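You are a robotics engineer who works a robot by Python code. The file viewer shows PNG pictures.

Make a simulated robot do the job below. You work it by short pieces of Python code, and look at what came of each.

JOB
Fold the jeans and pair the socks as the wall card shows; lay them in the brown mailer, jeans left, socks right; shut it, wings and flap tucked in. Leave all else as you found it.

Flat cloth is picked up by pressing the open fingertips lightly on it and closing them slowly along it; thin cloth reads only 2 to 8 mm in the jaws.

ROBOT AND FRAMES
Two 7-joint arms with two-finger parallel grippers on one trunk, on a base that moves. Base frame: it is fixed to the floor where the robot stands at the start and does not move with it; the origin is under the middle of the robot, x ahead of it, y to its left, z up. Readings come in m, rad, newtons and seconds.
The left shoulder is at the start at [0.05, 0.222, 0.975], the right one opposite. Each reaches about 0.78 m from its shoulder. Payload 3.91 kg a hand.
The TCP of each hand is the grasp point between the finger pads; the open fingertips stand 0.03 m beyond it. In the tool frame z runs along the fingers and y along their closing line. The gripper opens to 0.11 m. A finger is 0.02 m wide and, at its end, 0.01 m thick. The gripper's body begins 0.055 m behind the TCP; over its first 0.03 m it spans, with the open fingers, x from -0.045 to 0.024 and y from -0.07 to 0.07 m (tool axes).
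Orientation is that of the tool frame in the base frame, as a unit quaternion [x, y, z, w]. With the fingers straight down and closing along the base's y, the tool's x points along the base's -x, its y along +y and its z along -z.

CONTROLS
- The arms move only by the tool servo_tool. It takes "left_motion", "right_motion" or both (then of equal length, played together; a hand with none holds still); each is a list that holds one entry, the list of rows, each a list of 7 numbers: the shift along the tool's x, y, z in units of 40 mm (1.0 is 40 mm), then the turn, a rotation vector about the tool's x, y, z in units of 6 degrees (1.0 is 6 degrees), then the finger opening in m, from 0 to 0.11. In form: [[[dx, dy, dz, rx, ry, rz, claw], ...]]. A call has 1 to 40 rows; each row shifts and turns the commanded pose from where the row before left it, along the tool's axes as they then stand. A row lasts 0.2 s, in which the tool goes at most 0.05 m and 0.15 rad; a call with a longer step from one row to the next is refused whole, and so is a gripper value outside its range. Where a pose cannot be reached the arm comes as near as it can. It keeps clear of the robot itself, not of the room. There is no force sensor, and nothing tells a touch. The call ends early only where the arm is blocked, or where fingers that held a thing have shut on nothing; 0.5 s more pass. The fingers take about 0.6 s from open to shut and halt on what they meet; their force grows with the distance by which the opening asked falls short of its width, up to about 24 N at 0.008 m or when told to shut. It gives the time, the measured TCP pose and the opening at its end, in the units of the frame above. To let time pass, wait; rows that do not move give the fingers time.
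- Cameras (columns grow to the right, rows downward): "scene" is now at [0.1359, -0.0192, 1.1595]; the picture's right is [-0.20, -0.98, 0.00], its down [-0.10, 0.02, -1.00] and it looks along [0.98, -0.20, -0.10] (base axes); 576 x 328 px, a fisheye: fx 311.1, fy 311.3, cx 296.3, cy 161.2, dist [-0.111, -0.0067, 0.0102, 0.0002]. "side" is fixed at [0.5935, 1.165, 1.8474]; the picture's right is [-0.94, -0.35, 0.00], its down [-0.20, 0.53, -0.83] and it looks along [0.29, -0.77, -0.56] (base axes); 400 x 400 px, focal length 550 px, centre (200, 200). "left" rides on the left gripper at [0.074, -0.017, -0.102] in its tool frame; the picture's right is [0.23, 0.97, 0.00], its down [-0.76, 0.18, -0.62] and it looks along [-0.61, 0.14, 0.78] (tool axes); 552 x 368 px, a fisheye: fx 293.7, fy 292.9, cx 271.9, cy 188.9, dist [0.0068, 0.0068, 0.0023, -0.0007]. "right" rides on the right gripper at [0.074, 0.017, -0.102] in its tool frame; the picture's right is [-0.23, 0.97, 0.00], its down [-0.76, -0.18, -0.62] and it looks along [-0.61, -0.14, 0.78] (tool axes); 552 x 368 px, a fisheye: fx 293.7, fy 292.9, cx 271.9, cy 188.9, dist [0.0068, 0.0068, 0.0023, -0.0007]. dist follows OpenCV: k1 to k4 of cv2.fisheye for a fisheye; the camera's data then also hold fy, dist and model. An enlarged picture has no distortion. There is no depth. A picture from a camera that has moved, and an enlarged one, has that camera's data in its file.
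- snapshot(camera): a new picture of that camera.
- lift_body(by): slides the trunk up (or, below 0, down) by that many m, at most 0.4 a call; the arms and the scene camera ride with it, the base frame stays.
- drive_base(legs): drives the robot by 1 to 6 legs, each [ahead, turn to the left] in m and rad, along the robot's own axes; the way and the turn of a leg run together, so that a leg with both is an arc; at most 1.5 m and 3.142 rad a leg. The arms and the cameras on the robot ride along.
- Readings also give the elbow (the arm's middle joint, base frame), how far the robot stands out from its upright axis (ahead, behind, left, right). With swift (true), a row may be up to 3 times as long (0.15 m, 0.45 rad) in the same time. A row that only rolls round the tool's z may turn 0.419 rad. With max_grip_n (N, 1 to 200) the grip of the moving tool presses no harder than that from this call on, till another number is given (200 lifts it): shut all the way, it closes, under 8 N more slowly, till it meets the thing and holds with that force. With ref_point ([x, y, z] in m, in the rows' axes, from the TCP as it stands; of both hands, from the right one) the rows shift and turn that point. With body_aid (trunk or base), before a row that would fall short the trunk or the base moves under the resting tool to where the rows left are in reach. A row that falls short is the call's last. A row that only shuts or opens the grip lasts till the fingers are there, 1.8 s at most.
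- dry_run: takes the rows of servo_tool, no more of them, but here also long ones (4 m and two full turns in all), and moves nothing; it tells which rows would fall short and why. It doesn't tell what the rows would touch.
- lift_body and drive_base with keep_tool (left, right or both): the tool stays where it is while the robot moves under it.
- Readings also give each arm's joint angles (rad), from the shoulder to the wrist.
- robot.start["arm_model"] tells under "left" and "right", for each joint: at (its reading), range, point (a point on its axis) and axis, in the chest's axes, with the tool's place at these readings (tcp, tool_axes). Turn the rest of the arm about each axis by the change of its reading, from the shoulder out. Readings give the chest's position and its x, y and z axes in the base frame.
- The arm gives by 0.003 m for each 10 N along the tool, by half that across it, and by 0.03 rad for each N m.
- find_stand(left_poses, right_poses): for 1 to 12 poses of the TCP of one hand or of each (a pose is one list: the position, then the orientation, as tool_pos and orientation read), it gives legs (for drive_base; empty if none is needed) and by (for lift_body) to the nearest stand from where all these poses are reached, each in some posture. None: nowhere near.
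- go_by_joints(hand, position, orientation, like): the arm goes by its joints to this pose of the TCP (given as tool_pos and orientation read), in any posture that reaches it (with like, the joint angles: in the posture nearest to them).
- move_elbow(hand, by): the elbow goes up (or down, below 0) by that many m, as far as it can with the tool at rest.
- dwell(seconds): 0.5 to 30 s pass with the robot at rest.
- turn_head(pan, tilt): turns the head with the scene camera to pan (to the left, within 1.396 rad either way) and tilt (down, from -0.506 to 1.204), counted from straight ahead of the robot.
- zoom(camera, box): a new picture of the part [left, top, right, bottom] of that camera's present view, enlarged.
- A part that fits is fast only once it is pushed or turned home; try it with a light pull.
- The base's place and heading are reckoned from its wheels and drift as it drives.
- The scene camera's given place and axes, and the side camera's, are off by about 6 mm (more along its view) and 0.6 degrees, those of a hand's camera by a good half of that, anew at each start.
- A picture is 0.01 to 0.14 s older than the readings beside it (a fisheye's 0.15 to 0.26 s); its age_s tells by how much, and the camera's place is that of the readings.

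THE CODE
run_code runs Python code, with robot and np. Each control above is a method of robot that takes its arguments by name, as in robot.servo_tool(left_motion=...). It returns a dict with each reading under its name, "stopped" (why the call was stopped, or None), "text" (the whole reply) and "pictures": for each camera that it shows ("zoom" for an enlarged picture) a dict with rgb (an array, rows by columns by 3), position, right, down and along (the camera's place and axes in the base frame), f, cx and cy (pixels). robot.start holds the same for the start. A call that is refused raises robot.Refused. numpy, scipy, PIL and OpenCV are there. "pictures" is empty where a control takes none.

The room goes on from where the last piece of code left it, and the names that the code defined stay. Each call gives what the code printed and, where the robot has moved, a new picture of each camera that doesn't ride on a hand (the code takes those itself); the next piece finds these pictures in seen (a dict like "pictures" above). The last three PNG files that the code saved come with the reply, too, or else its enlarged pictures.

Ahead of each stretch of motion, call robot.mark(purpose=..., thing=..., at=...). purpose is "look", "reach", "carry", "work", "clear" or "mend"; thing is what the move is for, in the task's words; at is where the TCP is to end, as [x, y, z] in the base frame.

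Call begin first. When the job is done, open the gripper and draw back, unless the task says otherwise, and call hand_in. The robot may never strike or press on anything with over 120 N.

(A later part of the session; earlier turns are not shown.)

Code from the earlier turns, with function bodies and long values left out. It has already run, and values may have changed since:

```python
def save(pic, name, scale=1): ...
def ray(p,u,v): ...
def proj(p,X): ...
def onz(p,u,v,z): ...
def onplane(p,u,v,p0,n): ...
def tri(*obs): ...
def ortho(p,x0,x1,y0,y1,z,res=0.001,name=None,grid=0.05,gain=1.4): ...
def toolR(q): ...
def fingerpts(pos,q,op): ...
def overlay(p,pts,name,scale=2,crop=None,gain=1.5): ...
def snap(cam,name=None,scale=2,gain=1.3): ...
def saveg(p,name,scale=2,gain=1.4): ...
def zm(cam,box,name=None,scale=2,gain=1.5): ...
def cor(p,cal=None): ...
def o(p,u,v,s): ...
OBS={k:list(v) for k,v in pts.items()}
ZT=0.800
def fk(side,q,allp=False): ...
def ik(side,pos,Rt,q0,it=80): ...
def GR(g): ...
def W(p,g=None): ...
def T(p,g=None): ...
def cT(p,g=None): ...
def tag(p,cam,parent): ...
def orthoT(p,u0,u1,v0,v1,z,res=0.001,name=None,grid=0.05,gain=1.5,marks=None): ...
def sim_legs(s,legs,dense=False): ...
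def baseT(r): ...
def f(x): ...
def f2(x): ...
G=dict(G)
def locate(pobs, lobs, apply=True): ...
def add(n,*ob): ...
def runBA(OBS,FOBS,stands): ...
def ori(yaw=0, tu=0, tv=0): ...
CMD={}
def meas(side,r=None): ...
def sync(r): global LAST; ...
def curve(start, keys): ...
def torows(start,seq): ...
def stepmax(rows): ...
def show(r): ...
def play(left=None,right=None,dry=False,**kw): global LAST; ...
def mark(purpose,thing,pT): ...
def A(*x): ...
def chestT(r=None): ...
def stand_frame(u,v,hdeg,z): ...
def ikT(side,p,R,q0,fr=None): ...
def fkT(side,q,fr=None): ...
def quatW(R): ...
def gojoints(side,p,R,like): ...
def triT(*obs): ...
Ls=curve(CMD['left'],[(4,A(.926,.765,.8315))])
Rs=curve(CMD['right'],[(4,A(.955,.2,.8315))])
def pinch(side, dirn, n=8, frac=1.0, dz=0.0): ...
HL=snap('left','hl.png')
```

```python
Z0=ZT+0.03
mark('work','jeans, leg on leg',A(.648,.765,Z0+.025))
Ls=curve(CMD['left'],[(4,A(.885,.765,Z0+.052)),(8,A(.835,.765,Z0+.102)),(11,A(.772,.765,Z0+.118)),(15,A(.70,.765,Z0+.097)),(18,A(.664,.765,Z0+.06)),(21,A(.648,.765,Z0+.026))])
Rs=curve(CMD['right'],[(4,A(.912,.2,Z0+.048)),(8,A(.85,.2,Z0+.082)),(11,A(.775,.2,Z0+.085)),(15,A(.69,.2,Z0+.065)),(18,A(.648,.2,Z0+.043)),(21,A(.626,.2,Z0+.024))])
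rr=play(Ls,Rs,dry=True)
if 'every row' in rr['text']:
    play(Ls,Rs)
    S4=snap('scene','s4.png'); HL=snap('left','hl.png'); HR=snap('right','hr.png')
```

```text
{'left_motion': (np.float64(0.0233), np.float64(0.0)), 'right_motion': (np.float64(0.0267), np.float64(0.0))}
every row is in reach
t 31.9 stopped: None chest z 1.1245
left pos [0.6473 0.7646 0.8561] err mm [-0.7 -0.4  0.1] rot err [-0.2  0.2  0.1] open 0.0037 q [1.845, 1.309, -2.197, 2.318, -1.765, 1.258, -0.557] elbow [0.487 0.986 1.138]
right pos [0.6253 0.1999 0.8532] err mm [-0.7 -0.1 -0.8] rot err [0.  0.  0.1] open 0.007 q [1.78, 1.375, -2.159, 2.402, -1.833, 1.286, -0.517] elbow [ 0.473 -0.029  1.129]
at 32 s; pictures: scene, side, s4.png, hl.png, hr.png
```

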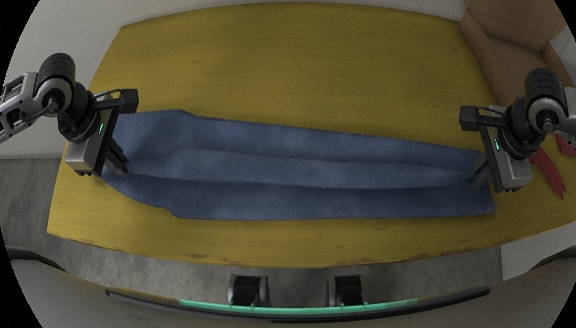

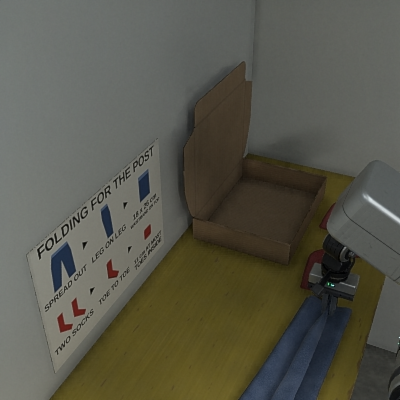

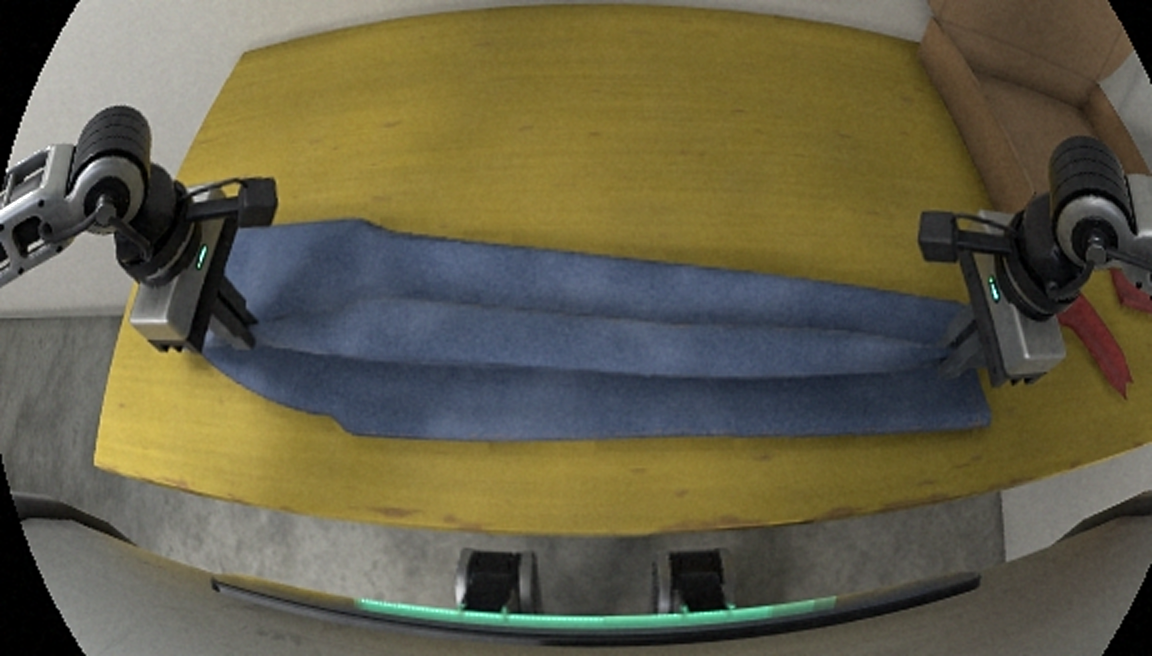

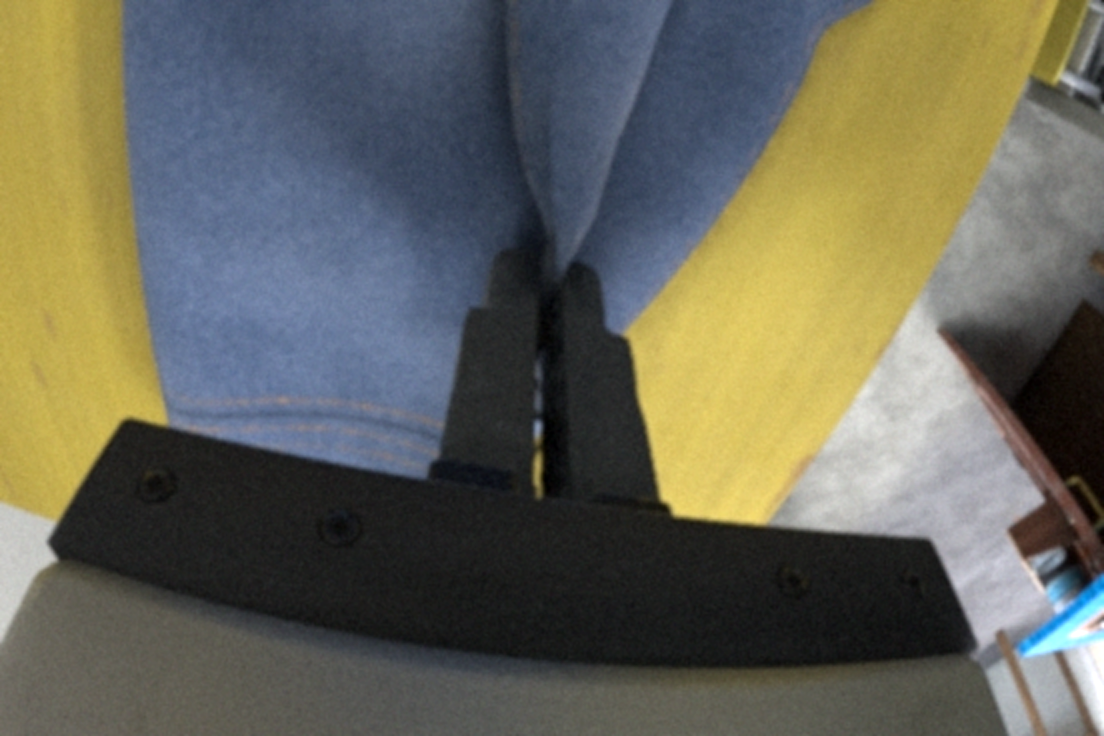

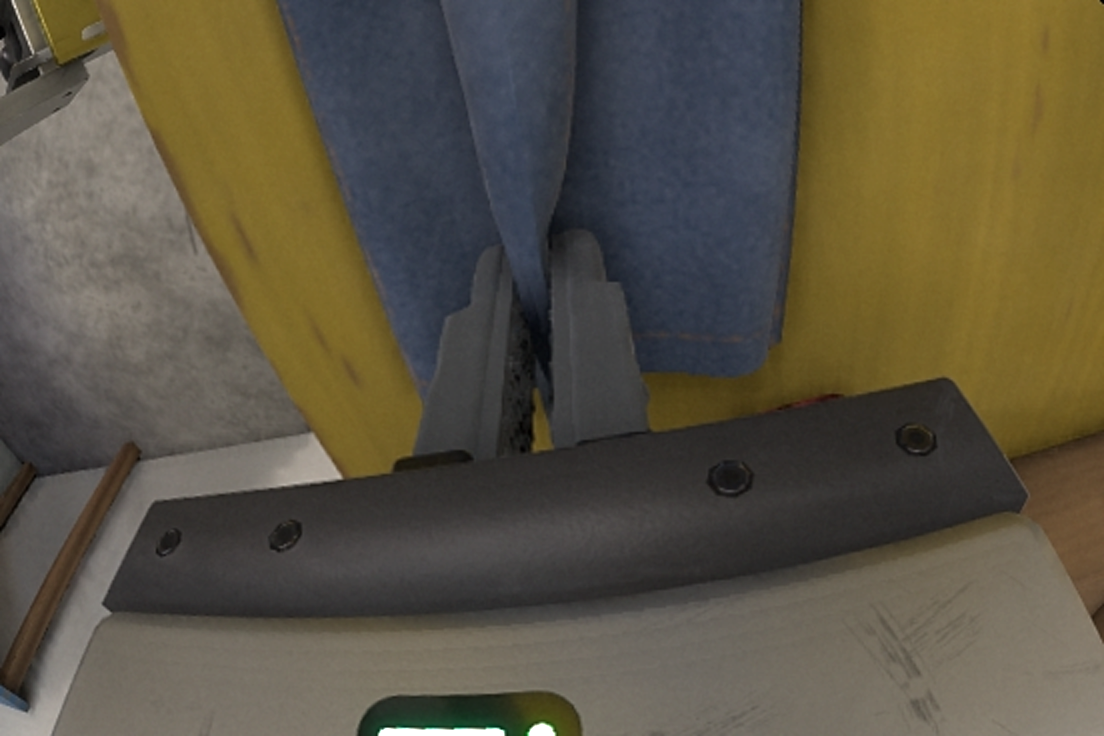

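```python
mark('clear','jeans, leg on leg',A(.66,.765,Z0+.12))
Ls=curve(CMD['left'],[(1,None,None,.015),(3,A(.648,.765,Z0+.028),None,.05),(10,A(.66,.765,Z0+.12),None,.07)])
Rs=curve(CMD['right'],[(1,None,None,.015),(3,A(.626,.2,Z0+.026),None,.05),(10,A(.64,.19,Z0+.12),None,.07)])
play(Ls,Rs)
S4=snap('scene','s4.png'); orthoT(S4,0.45,1.0,0.0,1.0,0.812,res=0.0008,name='o1.png');
```

```text
t 35.2 stopped: None chest z 1.1245
left pos [0.6597 0.7649 0.9503] err mm [-0.3 -0.1  0.3] rot err [0.  0.  0.1] open 0.0699 q [2.026, 1.332, -2.0, 2.316, -1.484, 1.511, -0.613] elbow [0.478 0.989 1.156]
right pos [0.6388 0.1908 0.9494] err mm [-1.2  0.8 -0.6] rot err [-0.2 -0.2  0.1] open 0.0699 q [1.976, 1.429, -1.93, 2.396, -1.508, 1.559, -0.613] elbow [ 0.457 -0.033  1.142]
at 35 s; pictures: scene, side, s4.png, o1.png
```

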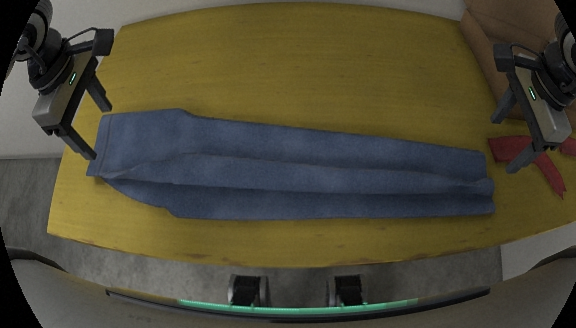

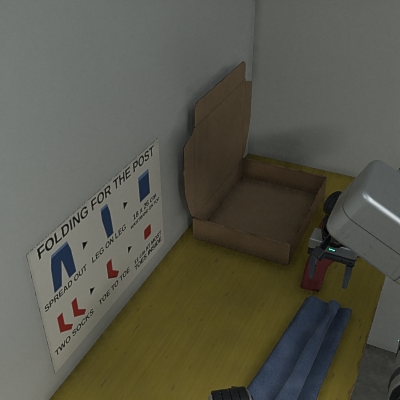

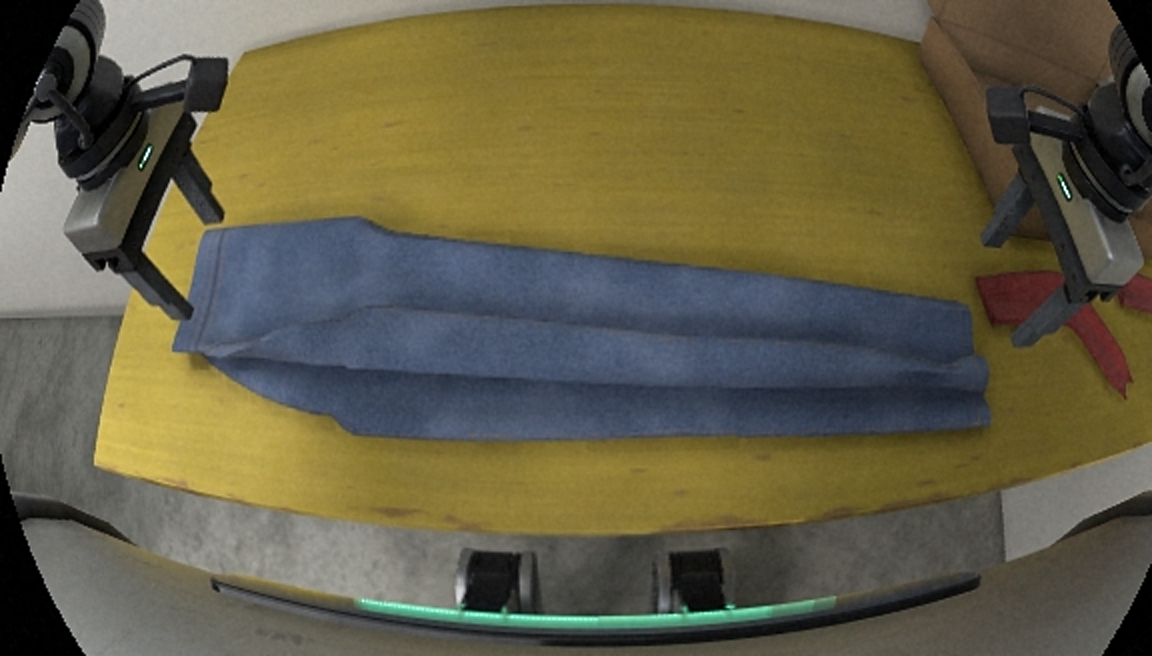

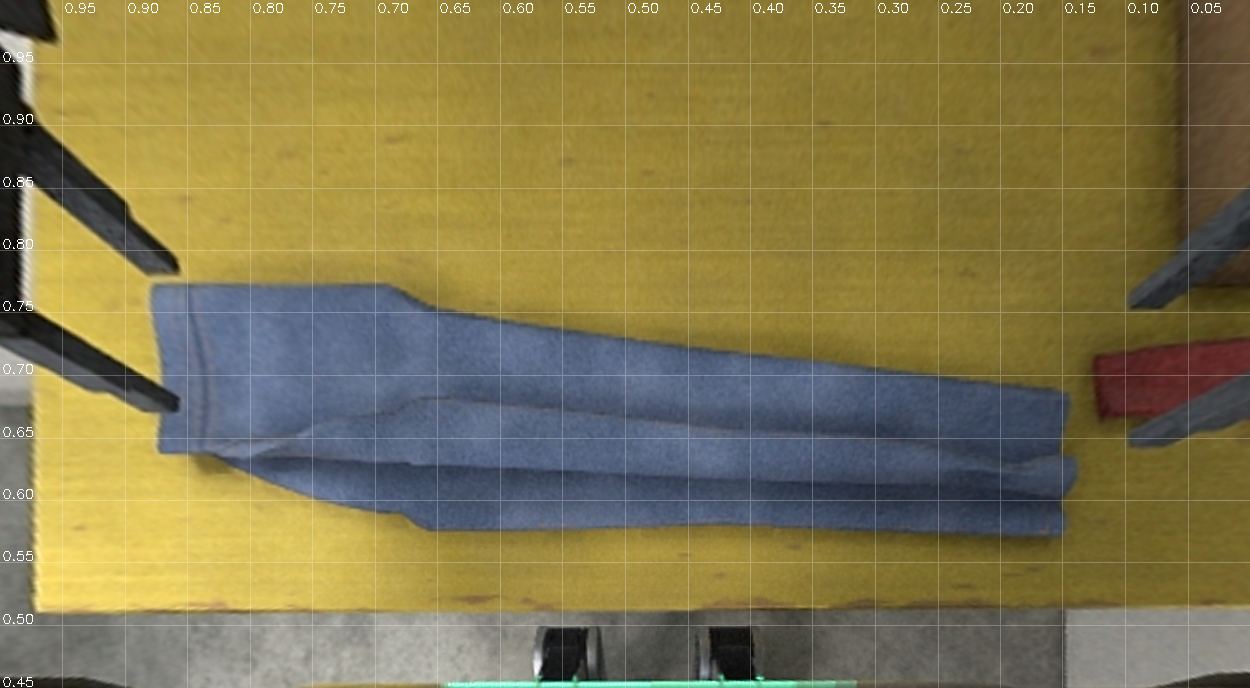

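```python
Z4=zm('scene',[85,90,300,240],'z4.png',2)
Z5=zm('scene',[330,110,510,240],'z5.png',2)
Z6=zm('side',[240,280,370,400],'z6.png',2.5)
HL=snap('left'); HR=snap('right')
```

```text
at 35 s; pictures: z4.png, z5.png, z6.png
```

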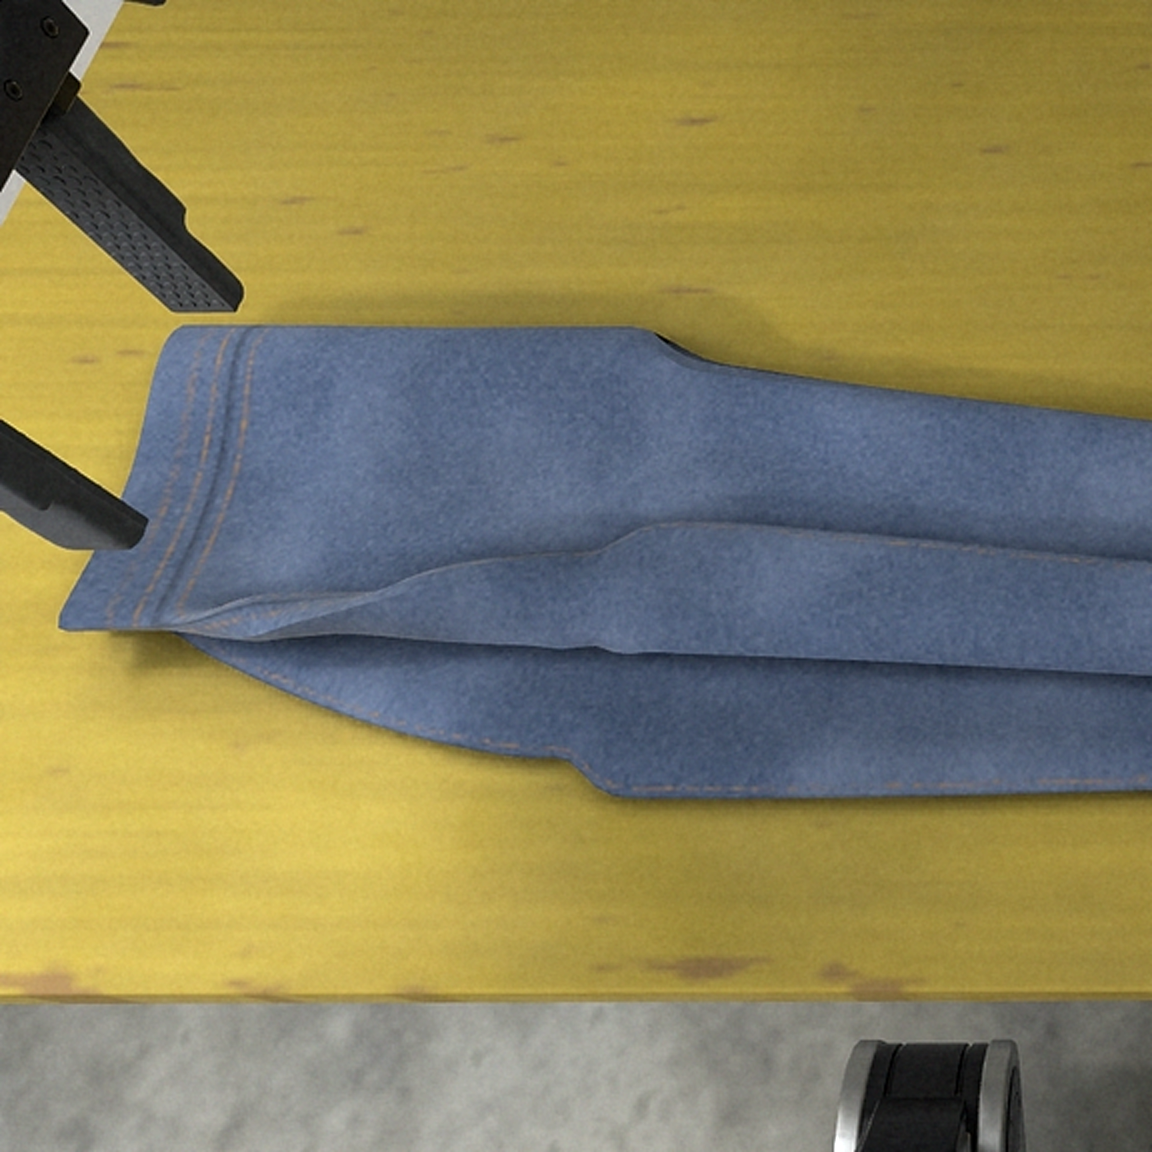

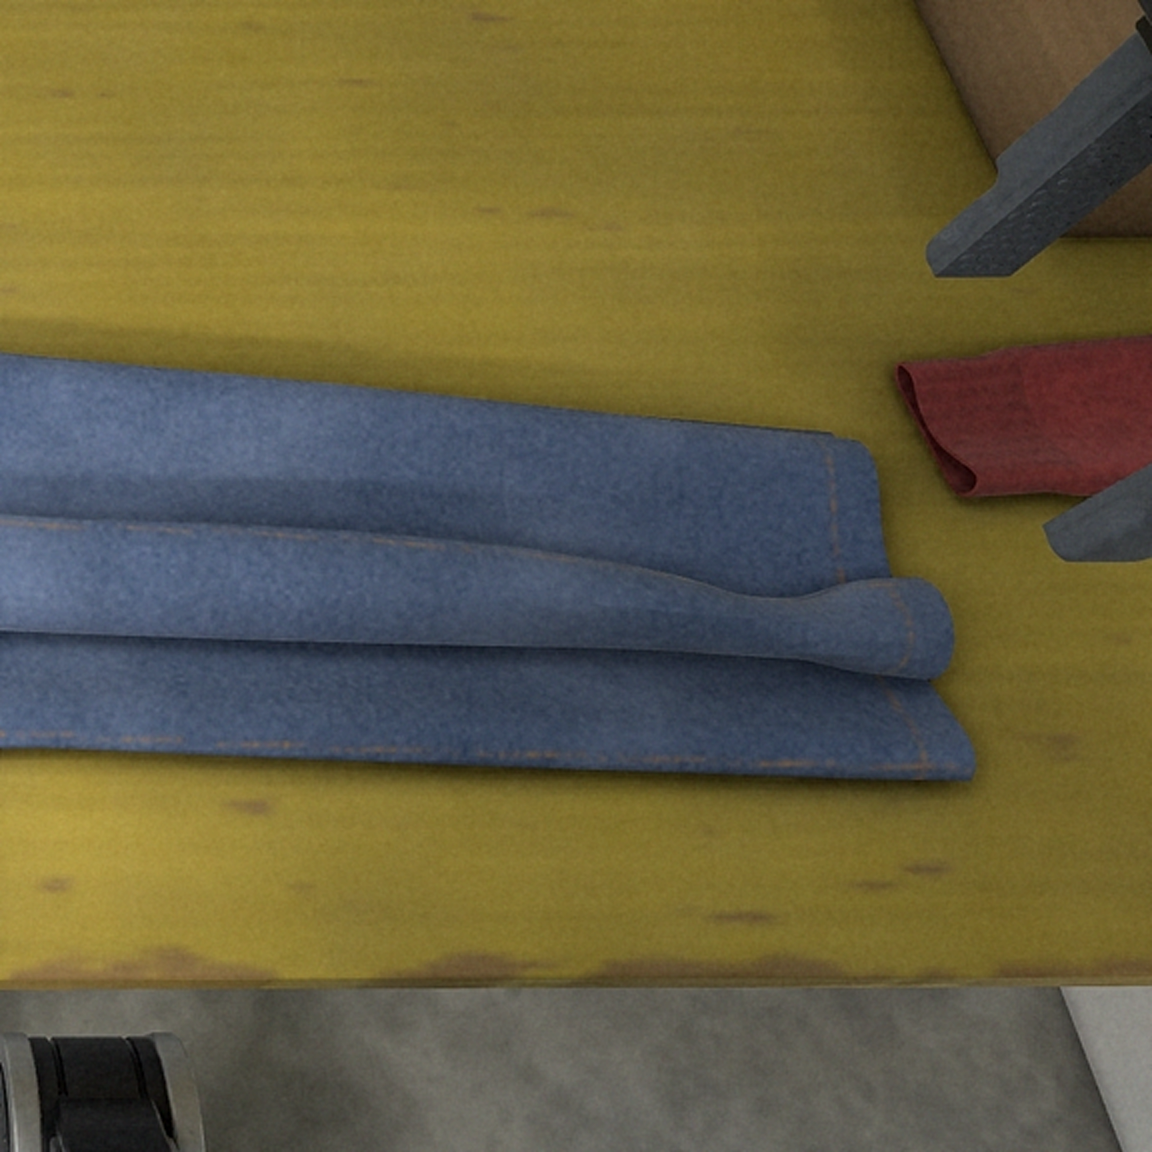

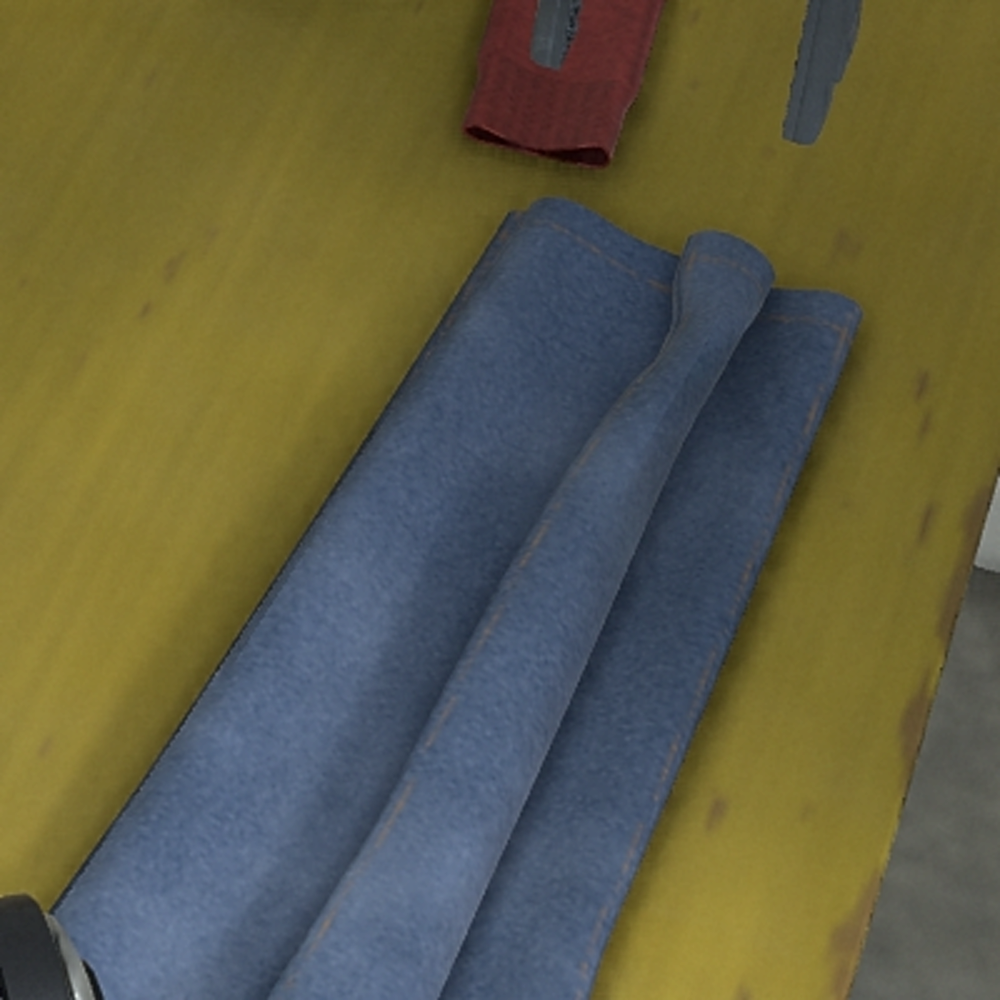

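```python
saveg(HL,'hl.png'); saveg(HR,'hr.png')
```

```text
at 35 s; pictures: hl.png, hr.png
```

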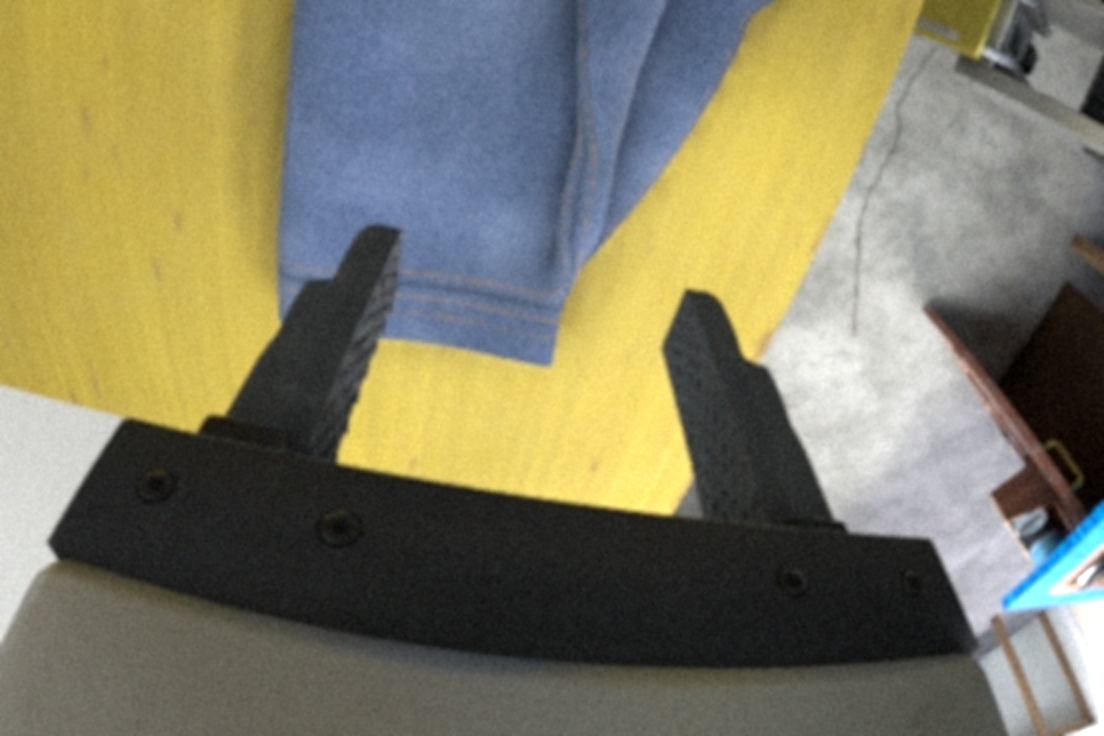

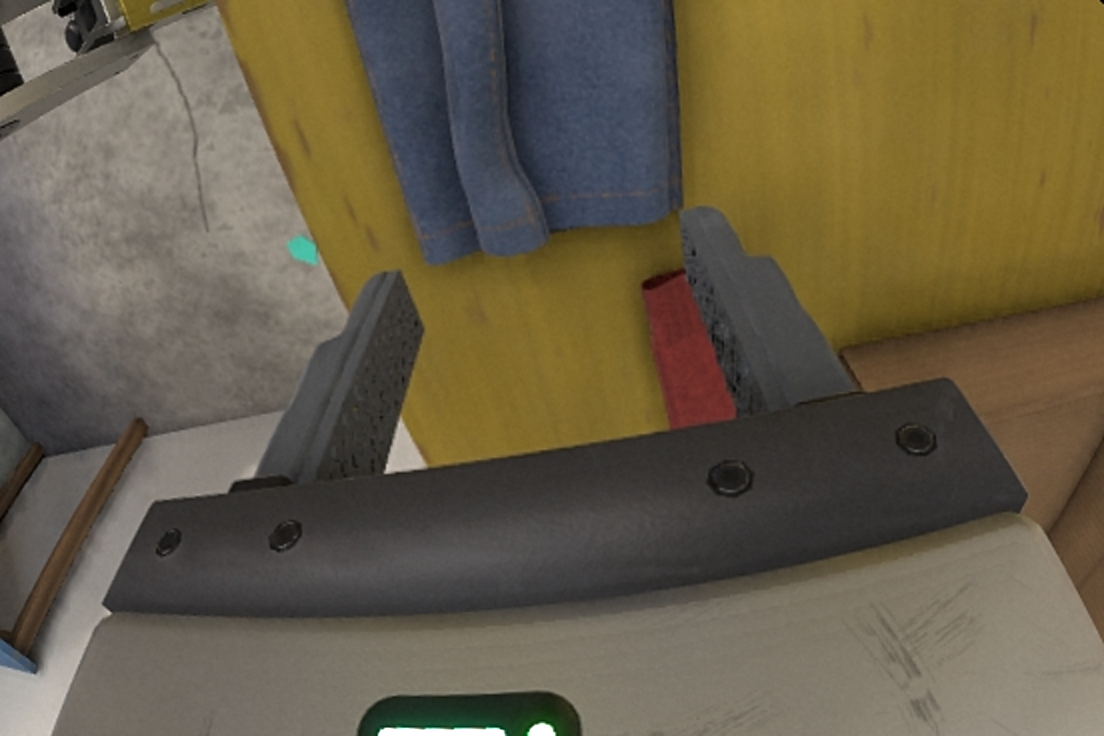

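```python
def curve_tri(p1,pl1,p2,pl2):
    # for points of polyline pl1 in picture p1, find the depth at which they fall on polyline pl2 in p2
    q1,q2=cT(p1),cT(p2); pl2=np.array(pl2,float); out=[]
    for u,v in pl1:
        zs=np.arange(0.79,0.90,0.0005); X=np.array([onz(q1,u,v,z) for z in zs]); uv=proj(q2,X)
        d=np.full(len(zs),1e9)
        for a,b in zip(pl2[:-1],pl2[1:]):
            t=np.clip(((uv-a)@(b-a))/((b-a)@(b-a)),0,1); d=np.minimum(d,np.linalg.norm(uv-(a+t[:,None]*(b-a)),axis=1))
        i=d.argmin(); out.append(X[i]); print(X[i],round(d[i],2))
    return out
edge_side=np.array([(272,997),(330,912),(400,790),(445,695),(520,565),(590,450),(655,360),(673,310),(683,255)])/2.5
print('edge'); curve_tri(Z5,np.array([(20,516),(200,524),(400,536),(550,552),(700,587),(770,597)])/2,Z6,edge_side)
print('fold apex'); curve_tri(Z5,np.array([(20,633),(200,639),(400,644),(550,648),(700,655)])/2,Z6,np.array([(438,997),(520,830),(600,640),(680,460),(730,350),(772,285)])/2.5)
print('inner edge'); curve_tri(Z5,np.array([(20,355),(200,373),(400,394),(600,413)])/2,Z6,np.array([(60,900),(200,690),(330,495),(450,305),(505,215)])/2.5)
print('edge L'); curve_tri(HL,np.array([(578,5),(578,60),(574,110)])/2,Z4,np.array([(380,595),(430,573),(500,558),(600,550),(640,528),(690,521),(900,538),(1150,562)])/2);
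```

```text
edge
[0.6537 0.429  0.82  ] 0.09
[0.6494 0.3727 0.823 ] 0.04
[0.6411 0.3144 0.832 ] 0.03
[0.6355 0.27   0.8325] 0.03
[0.6311 0.2169 0.816 ] 0.02
[0.63   0.1922 0.8105] 0.09
fold apex
[0.62   0.4291 0.804 ] 0.02
[0.6162 0.3734 0.809 ] 0.07
[0.6142 0.3115 0.81  ] 0.02
[0.6118 0.2668 0.813 ] 0.04
[0.61   0.2206 0.812 ] 0.04
inner edge
[0.7257 0.4233 0.8025] 0.09
[0.7179 0.3607 0.803 ] 0.03
[0.7097 0.2919 0.8025] 0.1
[0.7032 0.2232 0.8005] 0.1
edge L
[0.6627 0.6996 0.821 ] 0.18
[0.6578 0.7198 0.8245] 0.02
[0.6541 0.7398 0.8215] 0.06
at 35 s; pictures: none, as the robot has not moved
```

```python
mark('mend','jeans, folded-back edge',CMD['left'][0])
r=robot.drive_base(legs=[[-0.10,0.0]],keep_tool='both'); G=dict(G); sync(r); show(r); print(baseT(r))
S5=snap('scene','s5.png'); orthoT(S5,0.45,1.0,0.0,1.0,0.812,res=0.0008,name='o1.png');
```

```text
t 37.9 stopped: None chest z 1.1249
left pos [0.6605 0.7648 0.9499] err mm [0. 0. 0.] rot err [0. 0. 0.] open 0.0699 q [1.922, 1.075, -1.953, 1.915, -1.438, 1.45, -0.771] elbow [0.447 0.956 1.172]
right pos [0.6396 0.1902 0.9492] err mm [0. 0. 0.] rot err [0. 0. 0.] open 0.0699 q [1.923, 1.155, -1.939, 2.011, -1.468, 1.473, -0.747] elbow [ 0.43  -0.006  1.165]
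[0.2475 0.4804 0.0026]
at 38 s; pictures: scene, side, s5.png, o1.png
```

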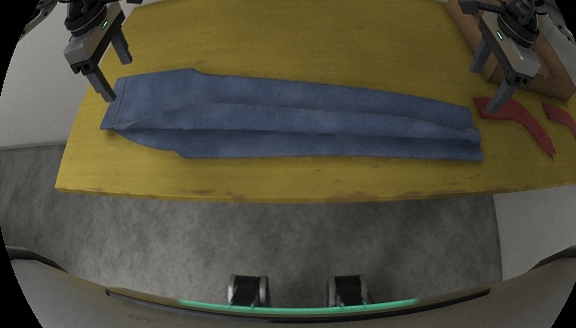

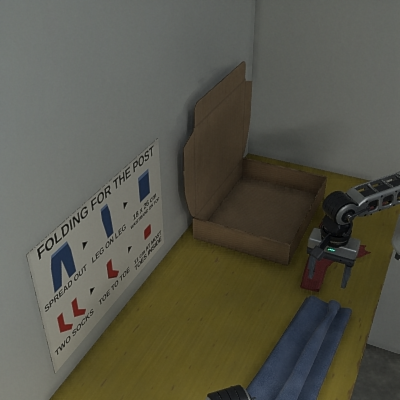

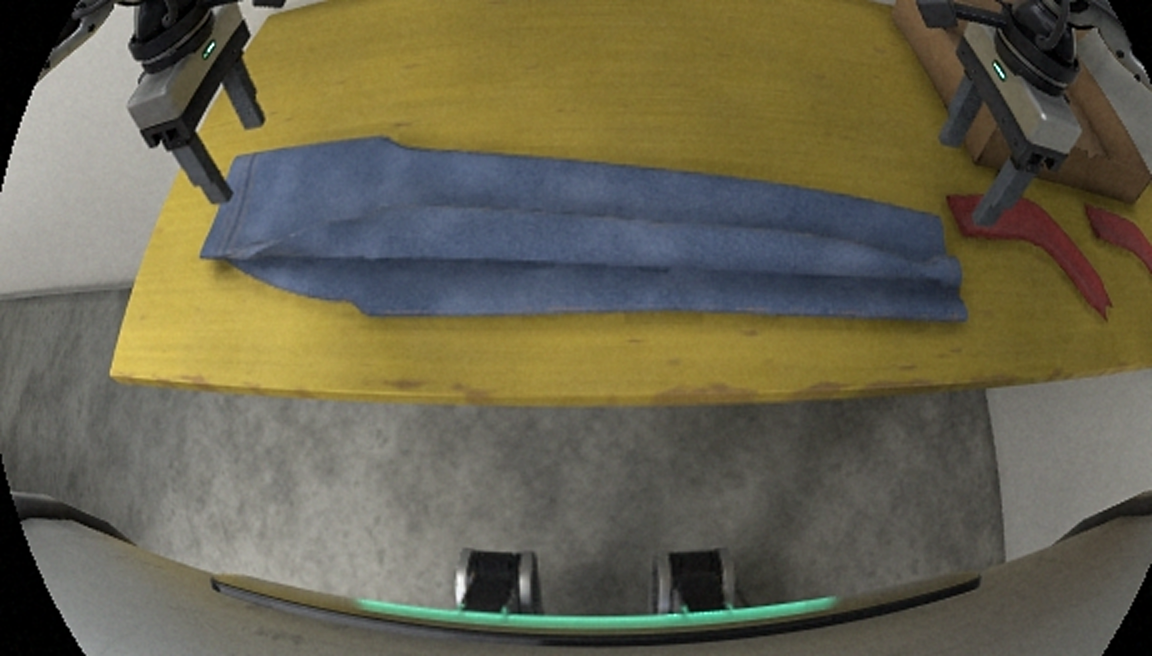

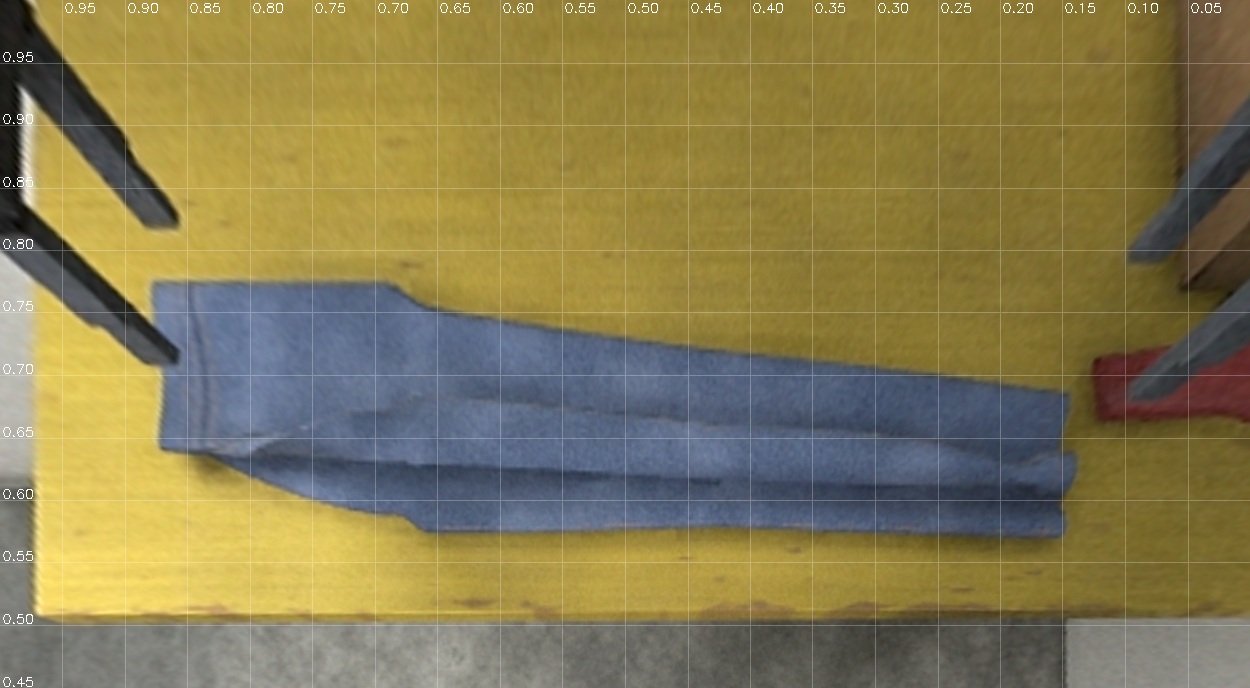

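```python
def tipcurve(side,keys,off=(0,0,0.03)):
    p,R,op=CMD[side]; off=np.array(off,float)
    seq=curve((p+R.apply(off),R,op),keys)
    return [(q-Q.apply(off),Q,o_) for q,Q,o_ in seq]
RL=ori(90,25,-15)
Ls=tipcurve('left',[(6,A(.668,.80,.865),None,0.0),(10,A(.660,.795,.823),RL),(14,A(.640,.765,.821)),(18,A(.632,.70,.820)),(25,A(.628,.58,.820),RL)])
Rs=tipcurve('right',[(6,A(.672,.29,.86),None,0.0),(10,A(.668,.30,.822),ori(-90,-28)),(14,A(.636,.30,.821),ori(-90,-25)),(25,A(.612,.29,.821),ori(-90,25,-8))])
rr=play(Ls,Rs,dry=True)
if 'every row' in rr['text']:
    mark('mend','jeans, folded-back edge',Ls[-1][0])
    play(Ls,Rs)
    S5=zm('scene',[95,40,500,190],'s5.png'); HL=snap('left','hl.png'); HR=snap('right','hr.png')
```

```text
{'left_motion': (np.float64(0.0228), np.float64(0.075)), 'right_motion': (np.float64(0.0286), np.float64(0.115))}
every row is in reach
t 43.2 stopped: None chest z 1.1242
left pos [0.6155 0.5865 0.8462] err mm [ 0.2 -0.5 -0.1] rot err [ 0.3 -0.2  0.1] open 0.0 q [1.485, 0.808, -1.951, 2.311, -2.423, 1.086, 0.241] elbow [0.513 0.905 1.098]
right pos [0.599  0.2941 0.8482] err mm [-0.3  0.3  0.3] rot err [-0.1 -0.1  0.2] open 0.0 q [1.686, 0.806, -2.169, 2.389, -2.346, 1.358, 0.164] elbow [0.516 0.055 1.138]
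at 43 s; pictures: scene, side, s5.png, hl.png, hr.png
```

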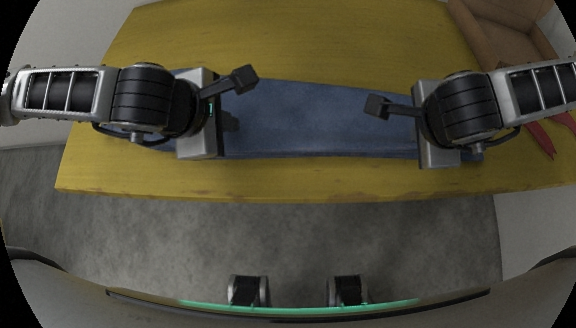

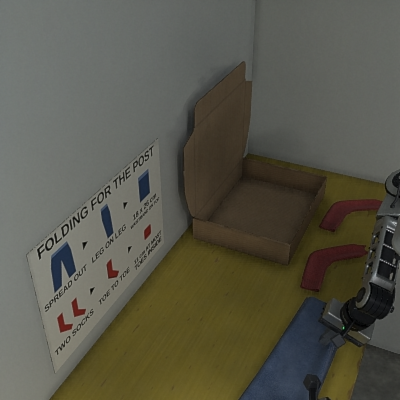

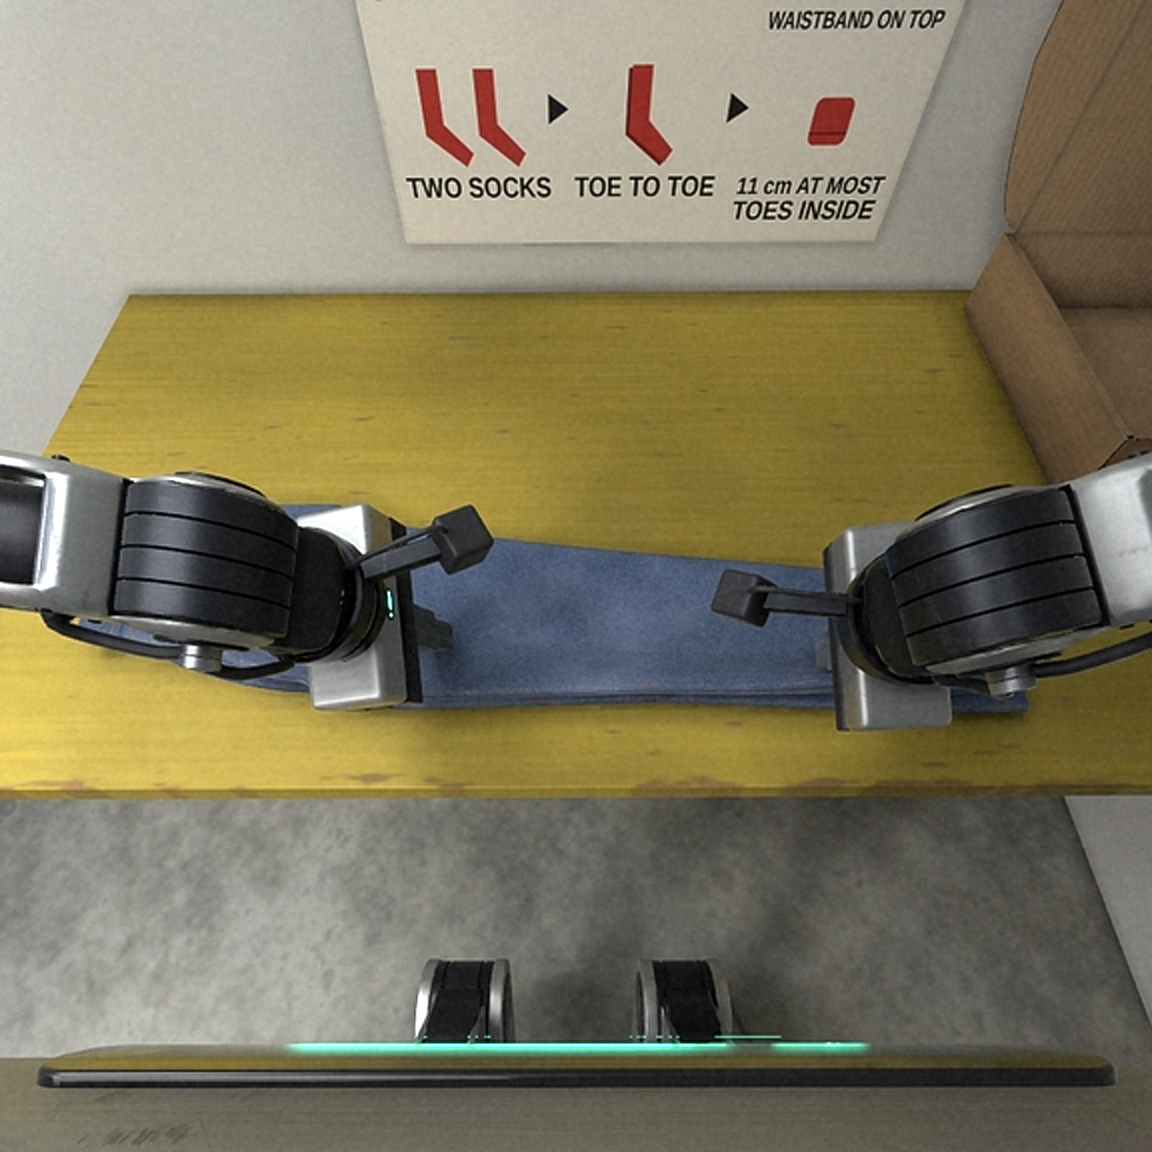

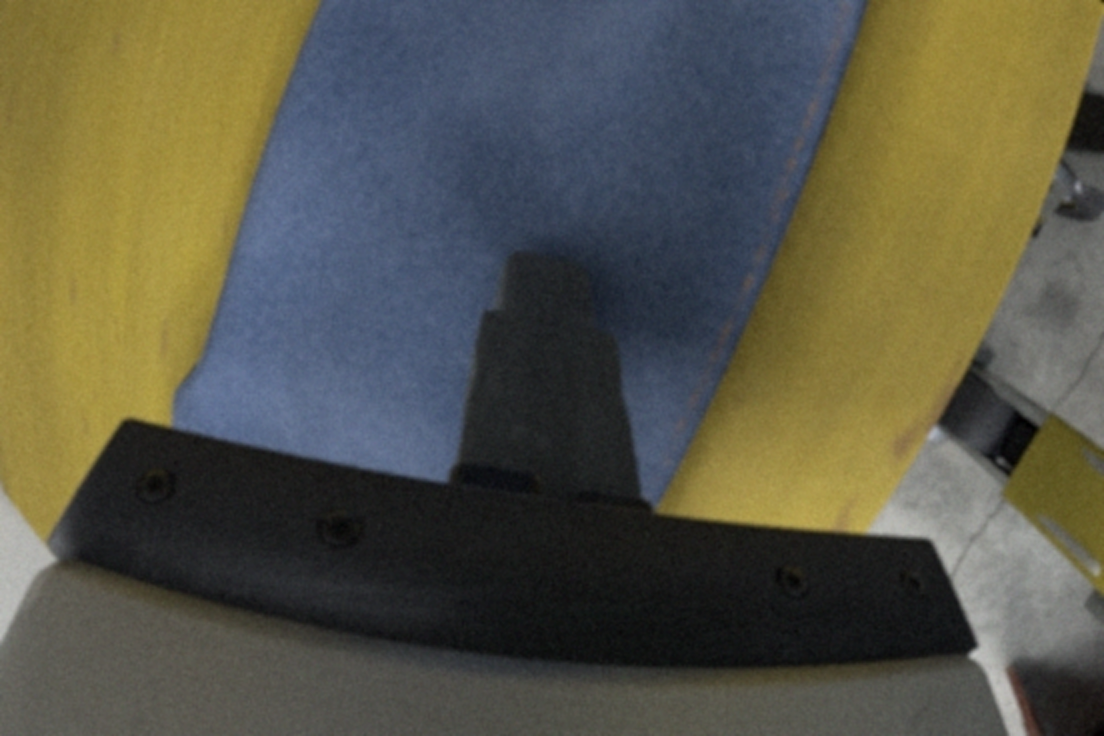

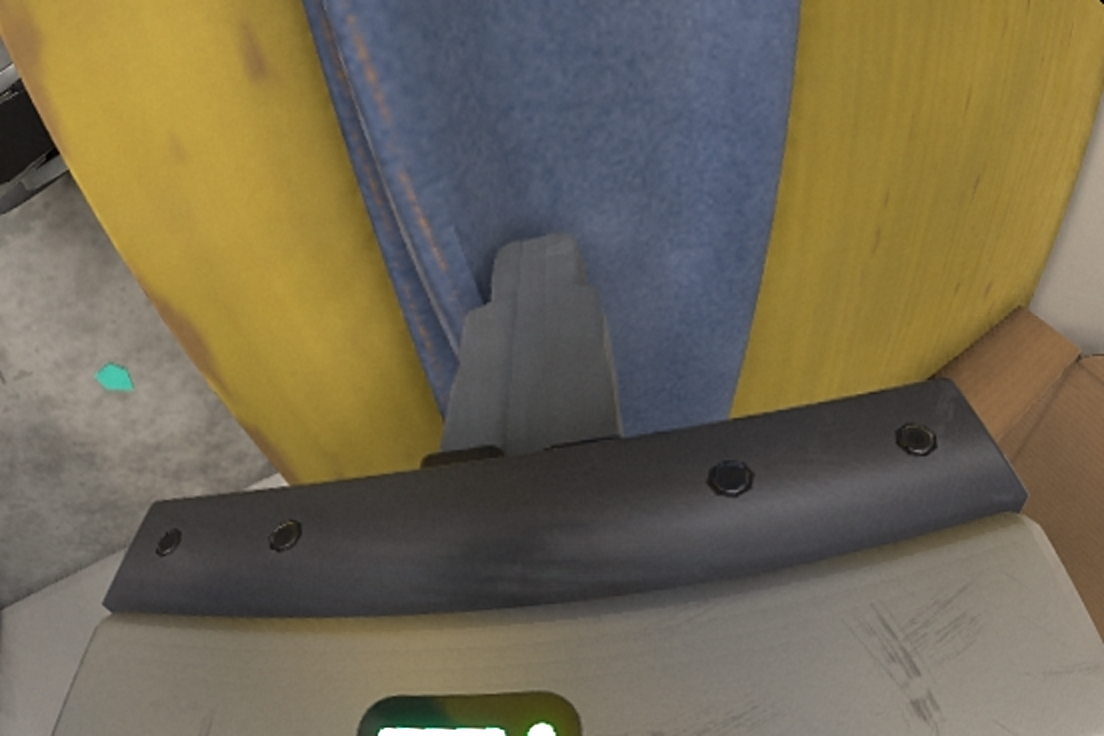

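```python
Ls=tipcurve('left',[(3,A(.628,.58,.813)),(14,A(.628,.58,.813))])
Rs=tipcurve('right',[(3,A(.612,.275,.820)),(9,A(.608,.20,.819),ori(-90,25,-12)),(14,A(.604,.15,.820))])
mark('mend','jeans, folded-back edge',Rs[-1][0])
play(Ls,Rs)
Z6=zm('side',[240,280,370,400],'z6.png',2.5); HR=snap('right','hr.png'); S5=zm('scene',[95,40,500,190],'s5.png')
```

```text
t 46.3 stopped: None chest z 1.1254
left pos [0.6155 0.5867 0.8395] err mm [ 0.1 -0.3  0.2] rot err [ 0.1 -0.2  0. ] open 0.0 q [1.464, 0.805, -1.958, 2.299, -2.449, 1.075, 0.244] elbow [0.513 0.904 1.095]
right pos [0.5907 0.1554 0.8462] err mm [-0.6 -0.3 -0.4] rot err [0.3 0.1 0.1] open 0.0 q [1.635, 1.419, -2.143, 2.402, -2.463, 1.218, -0.393] elbow [ 0.361 -0.033  1.119]
at 46 s; pictures: scene, side, z6.png, hr.png, s5.png
```

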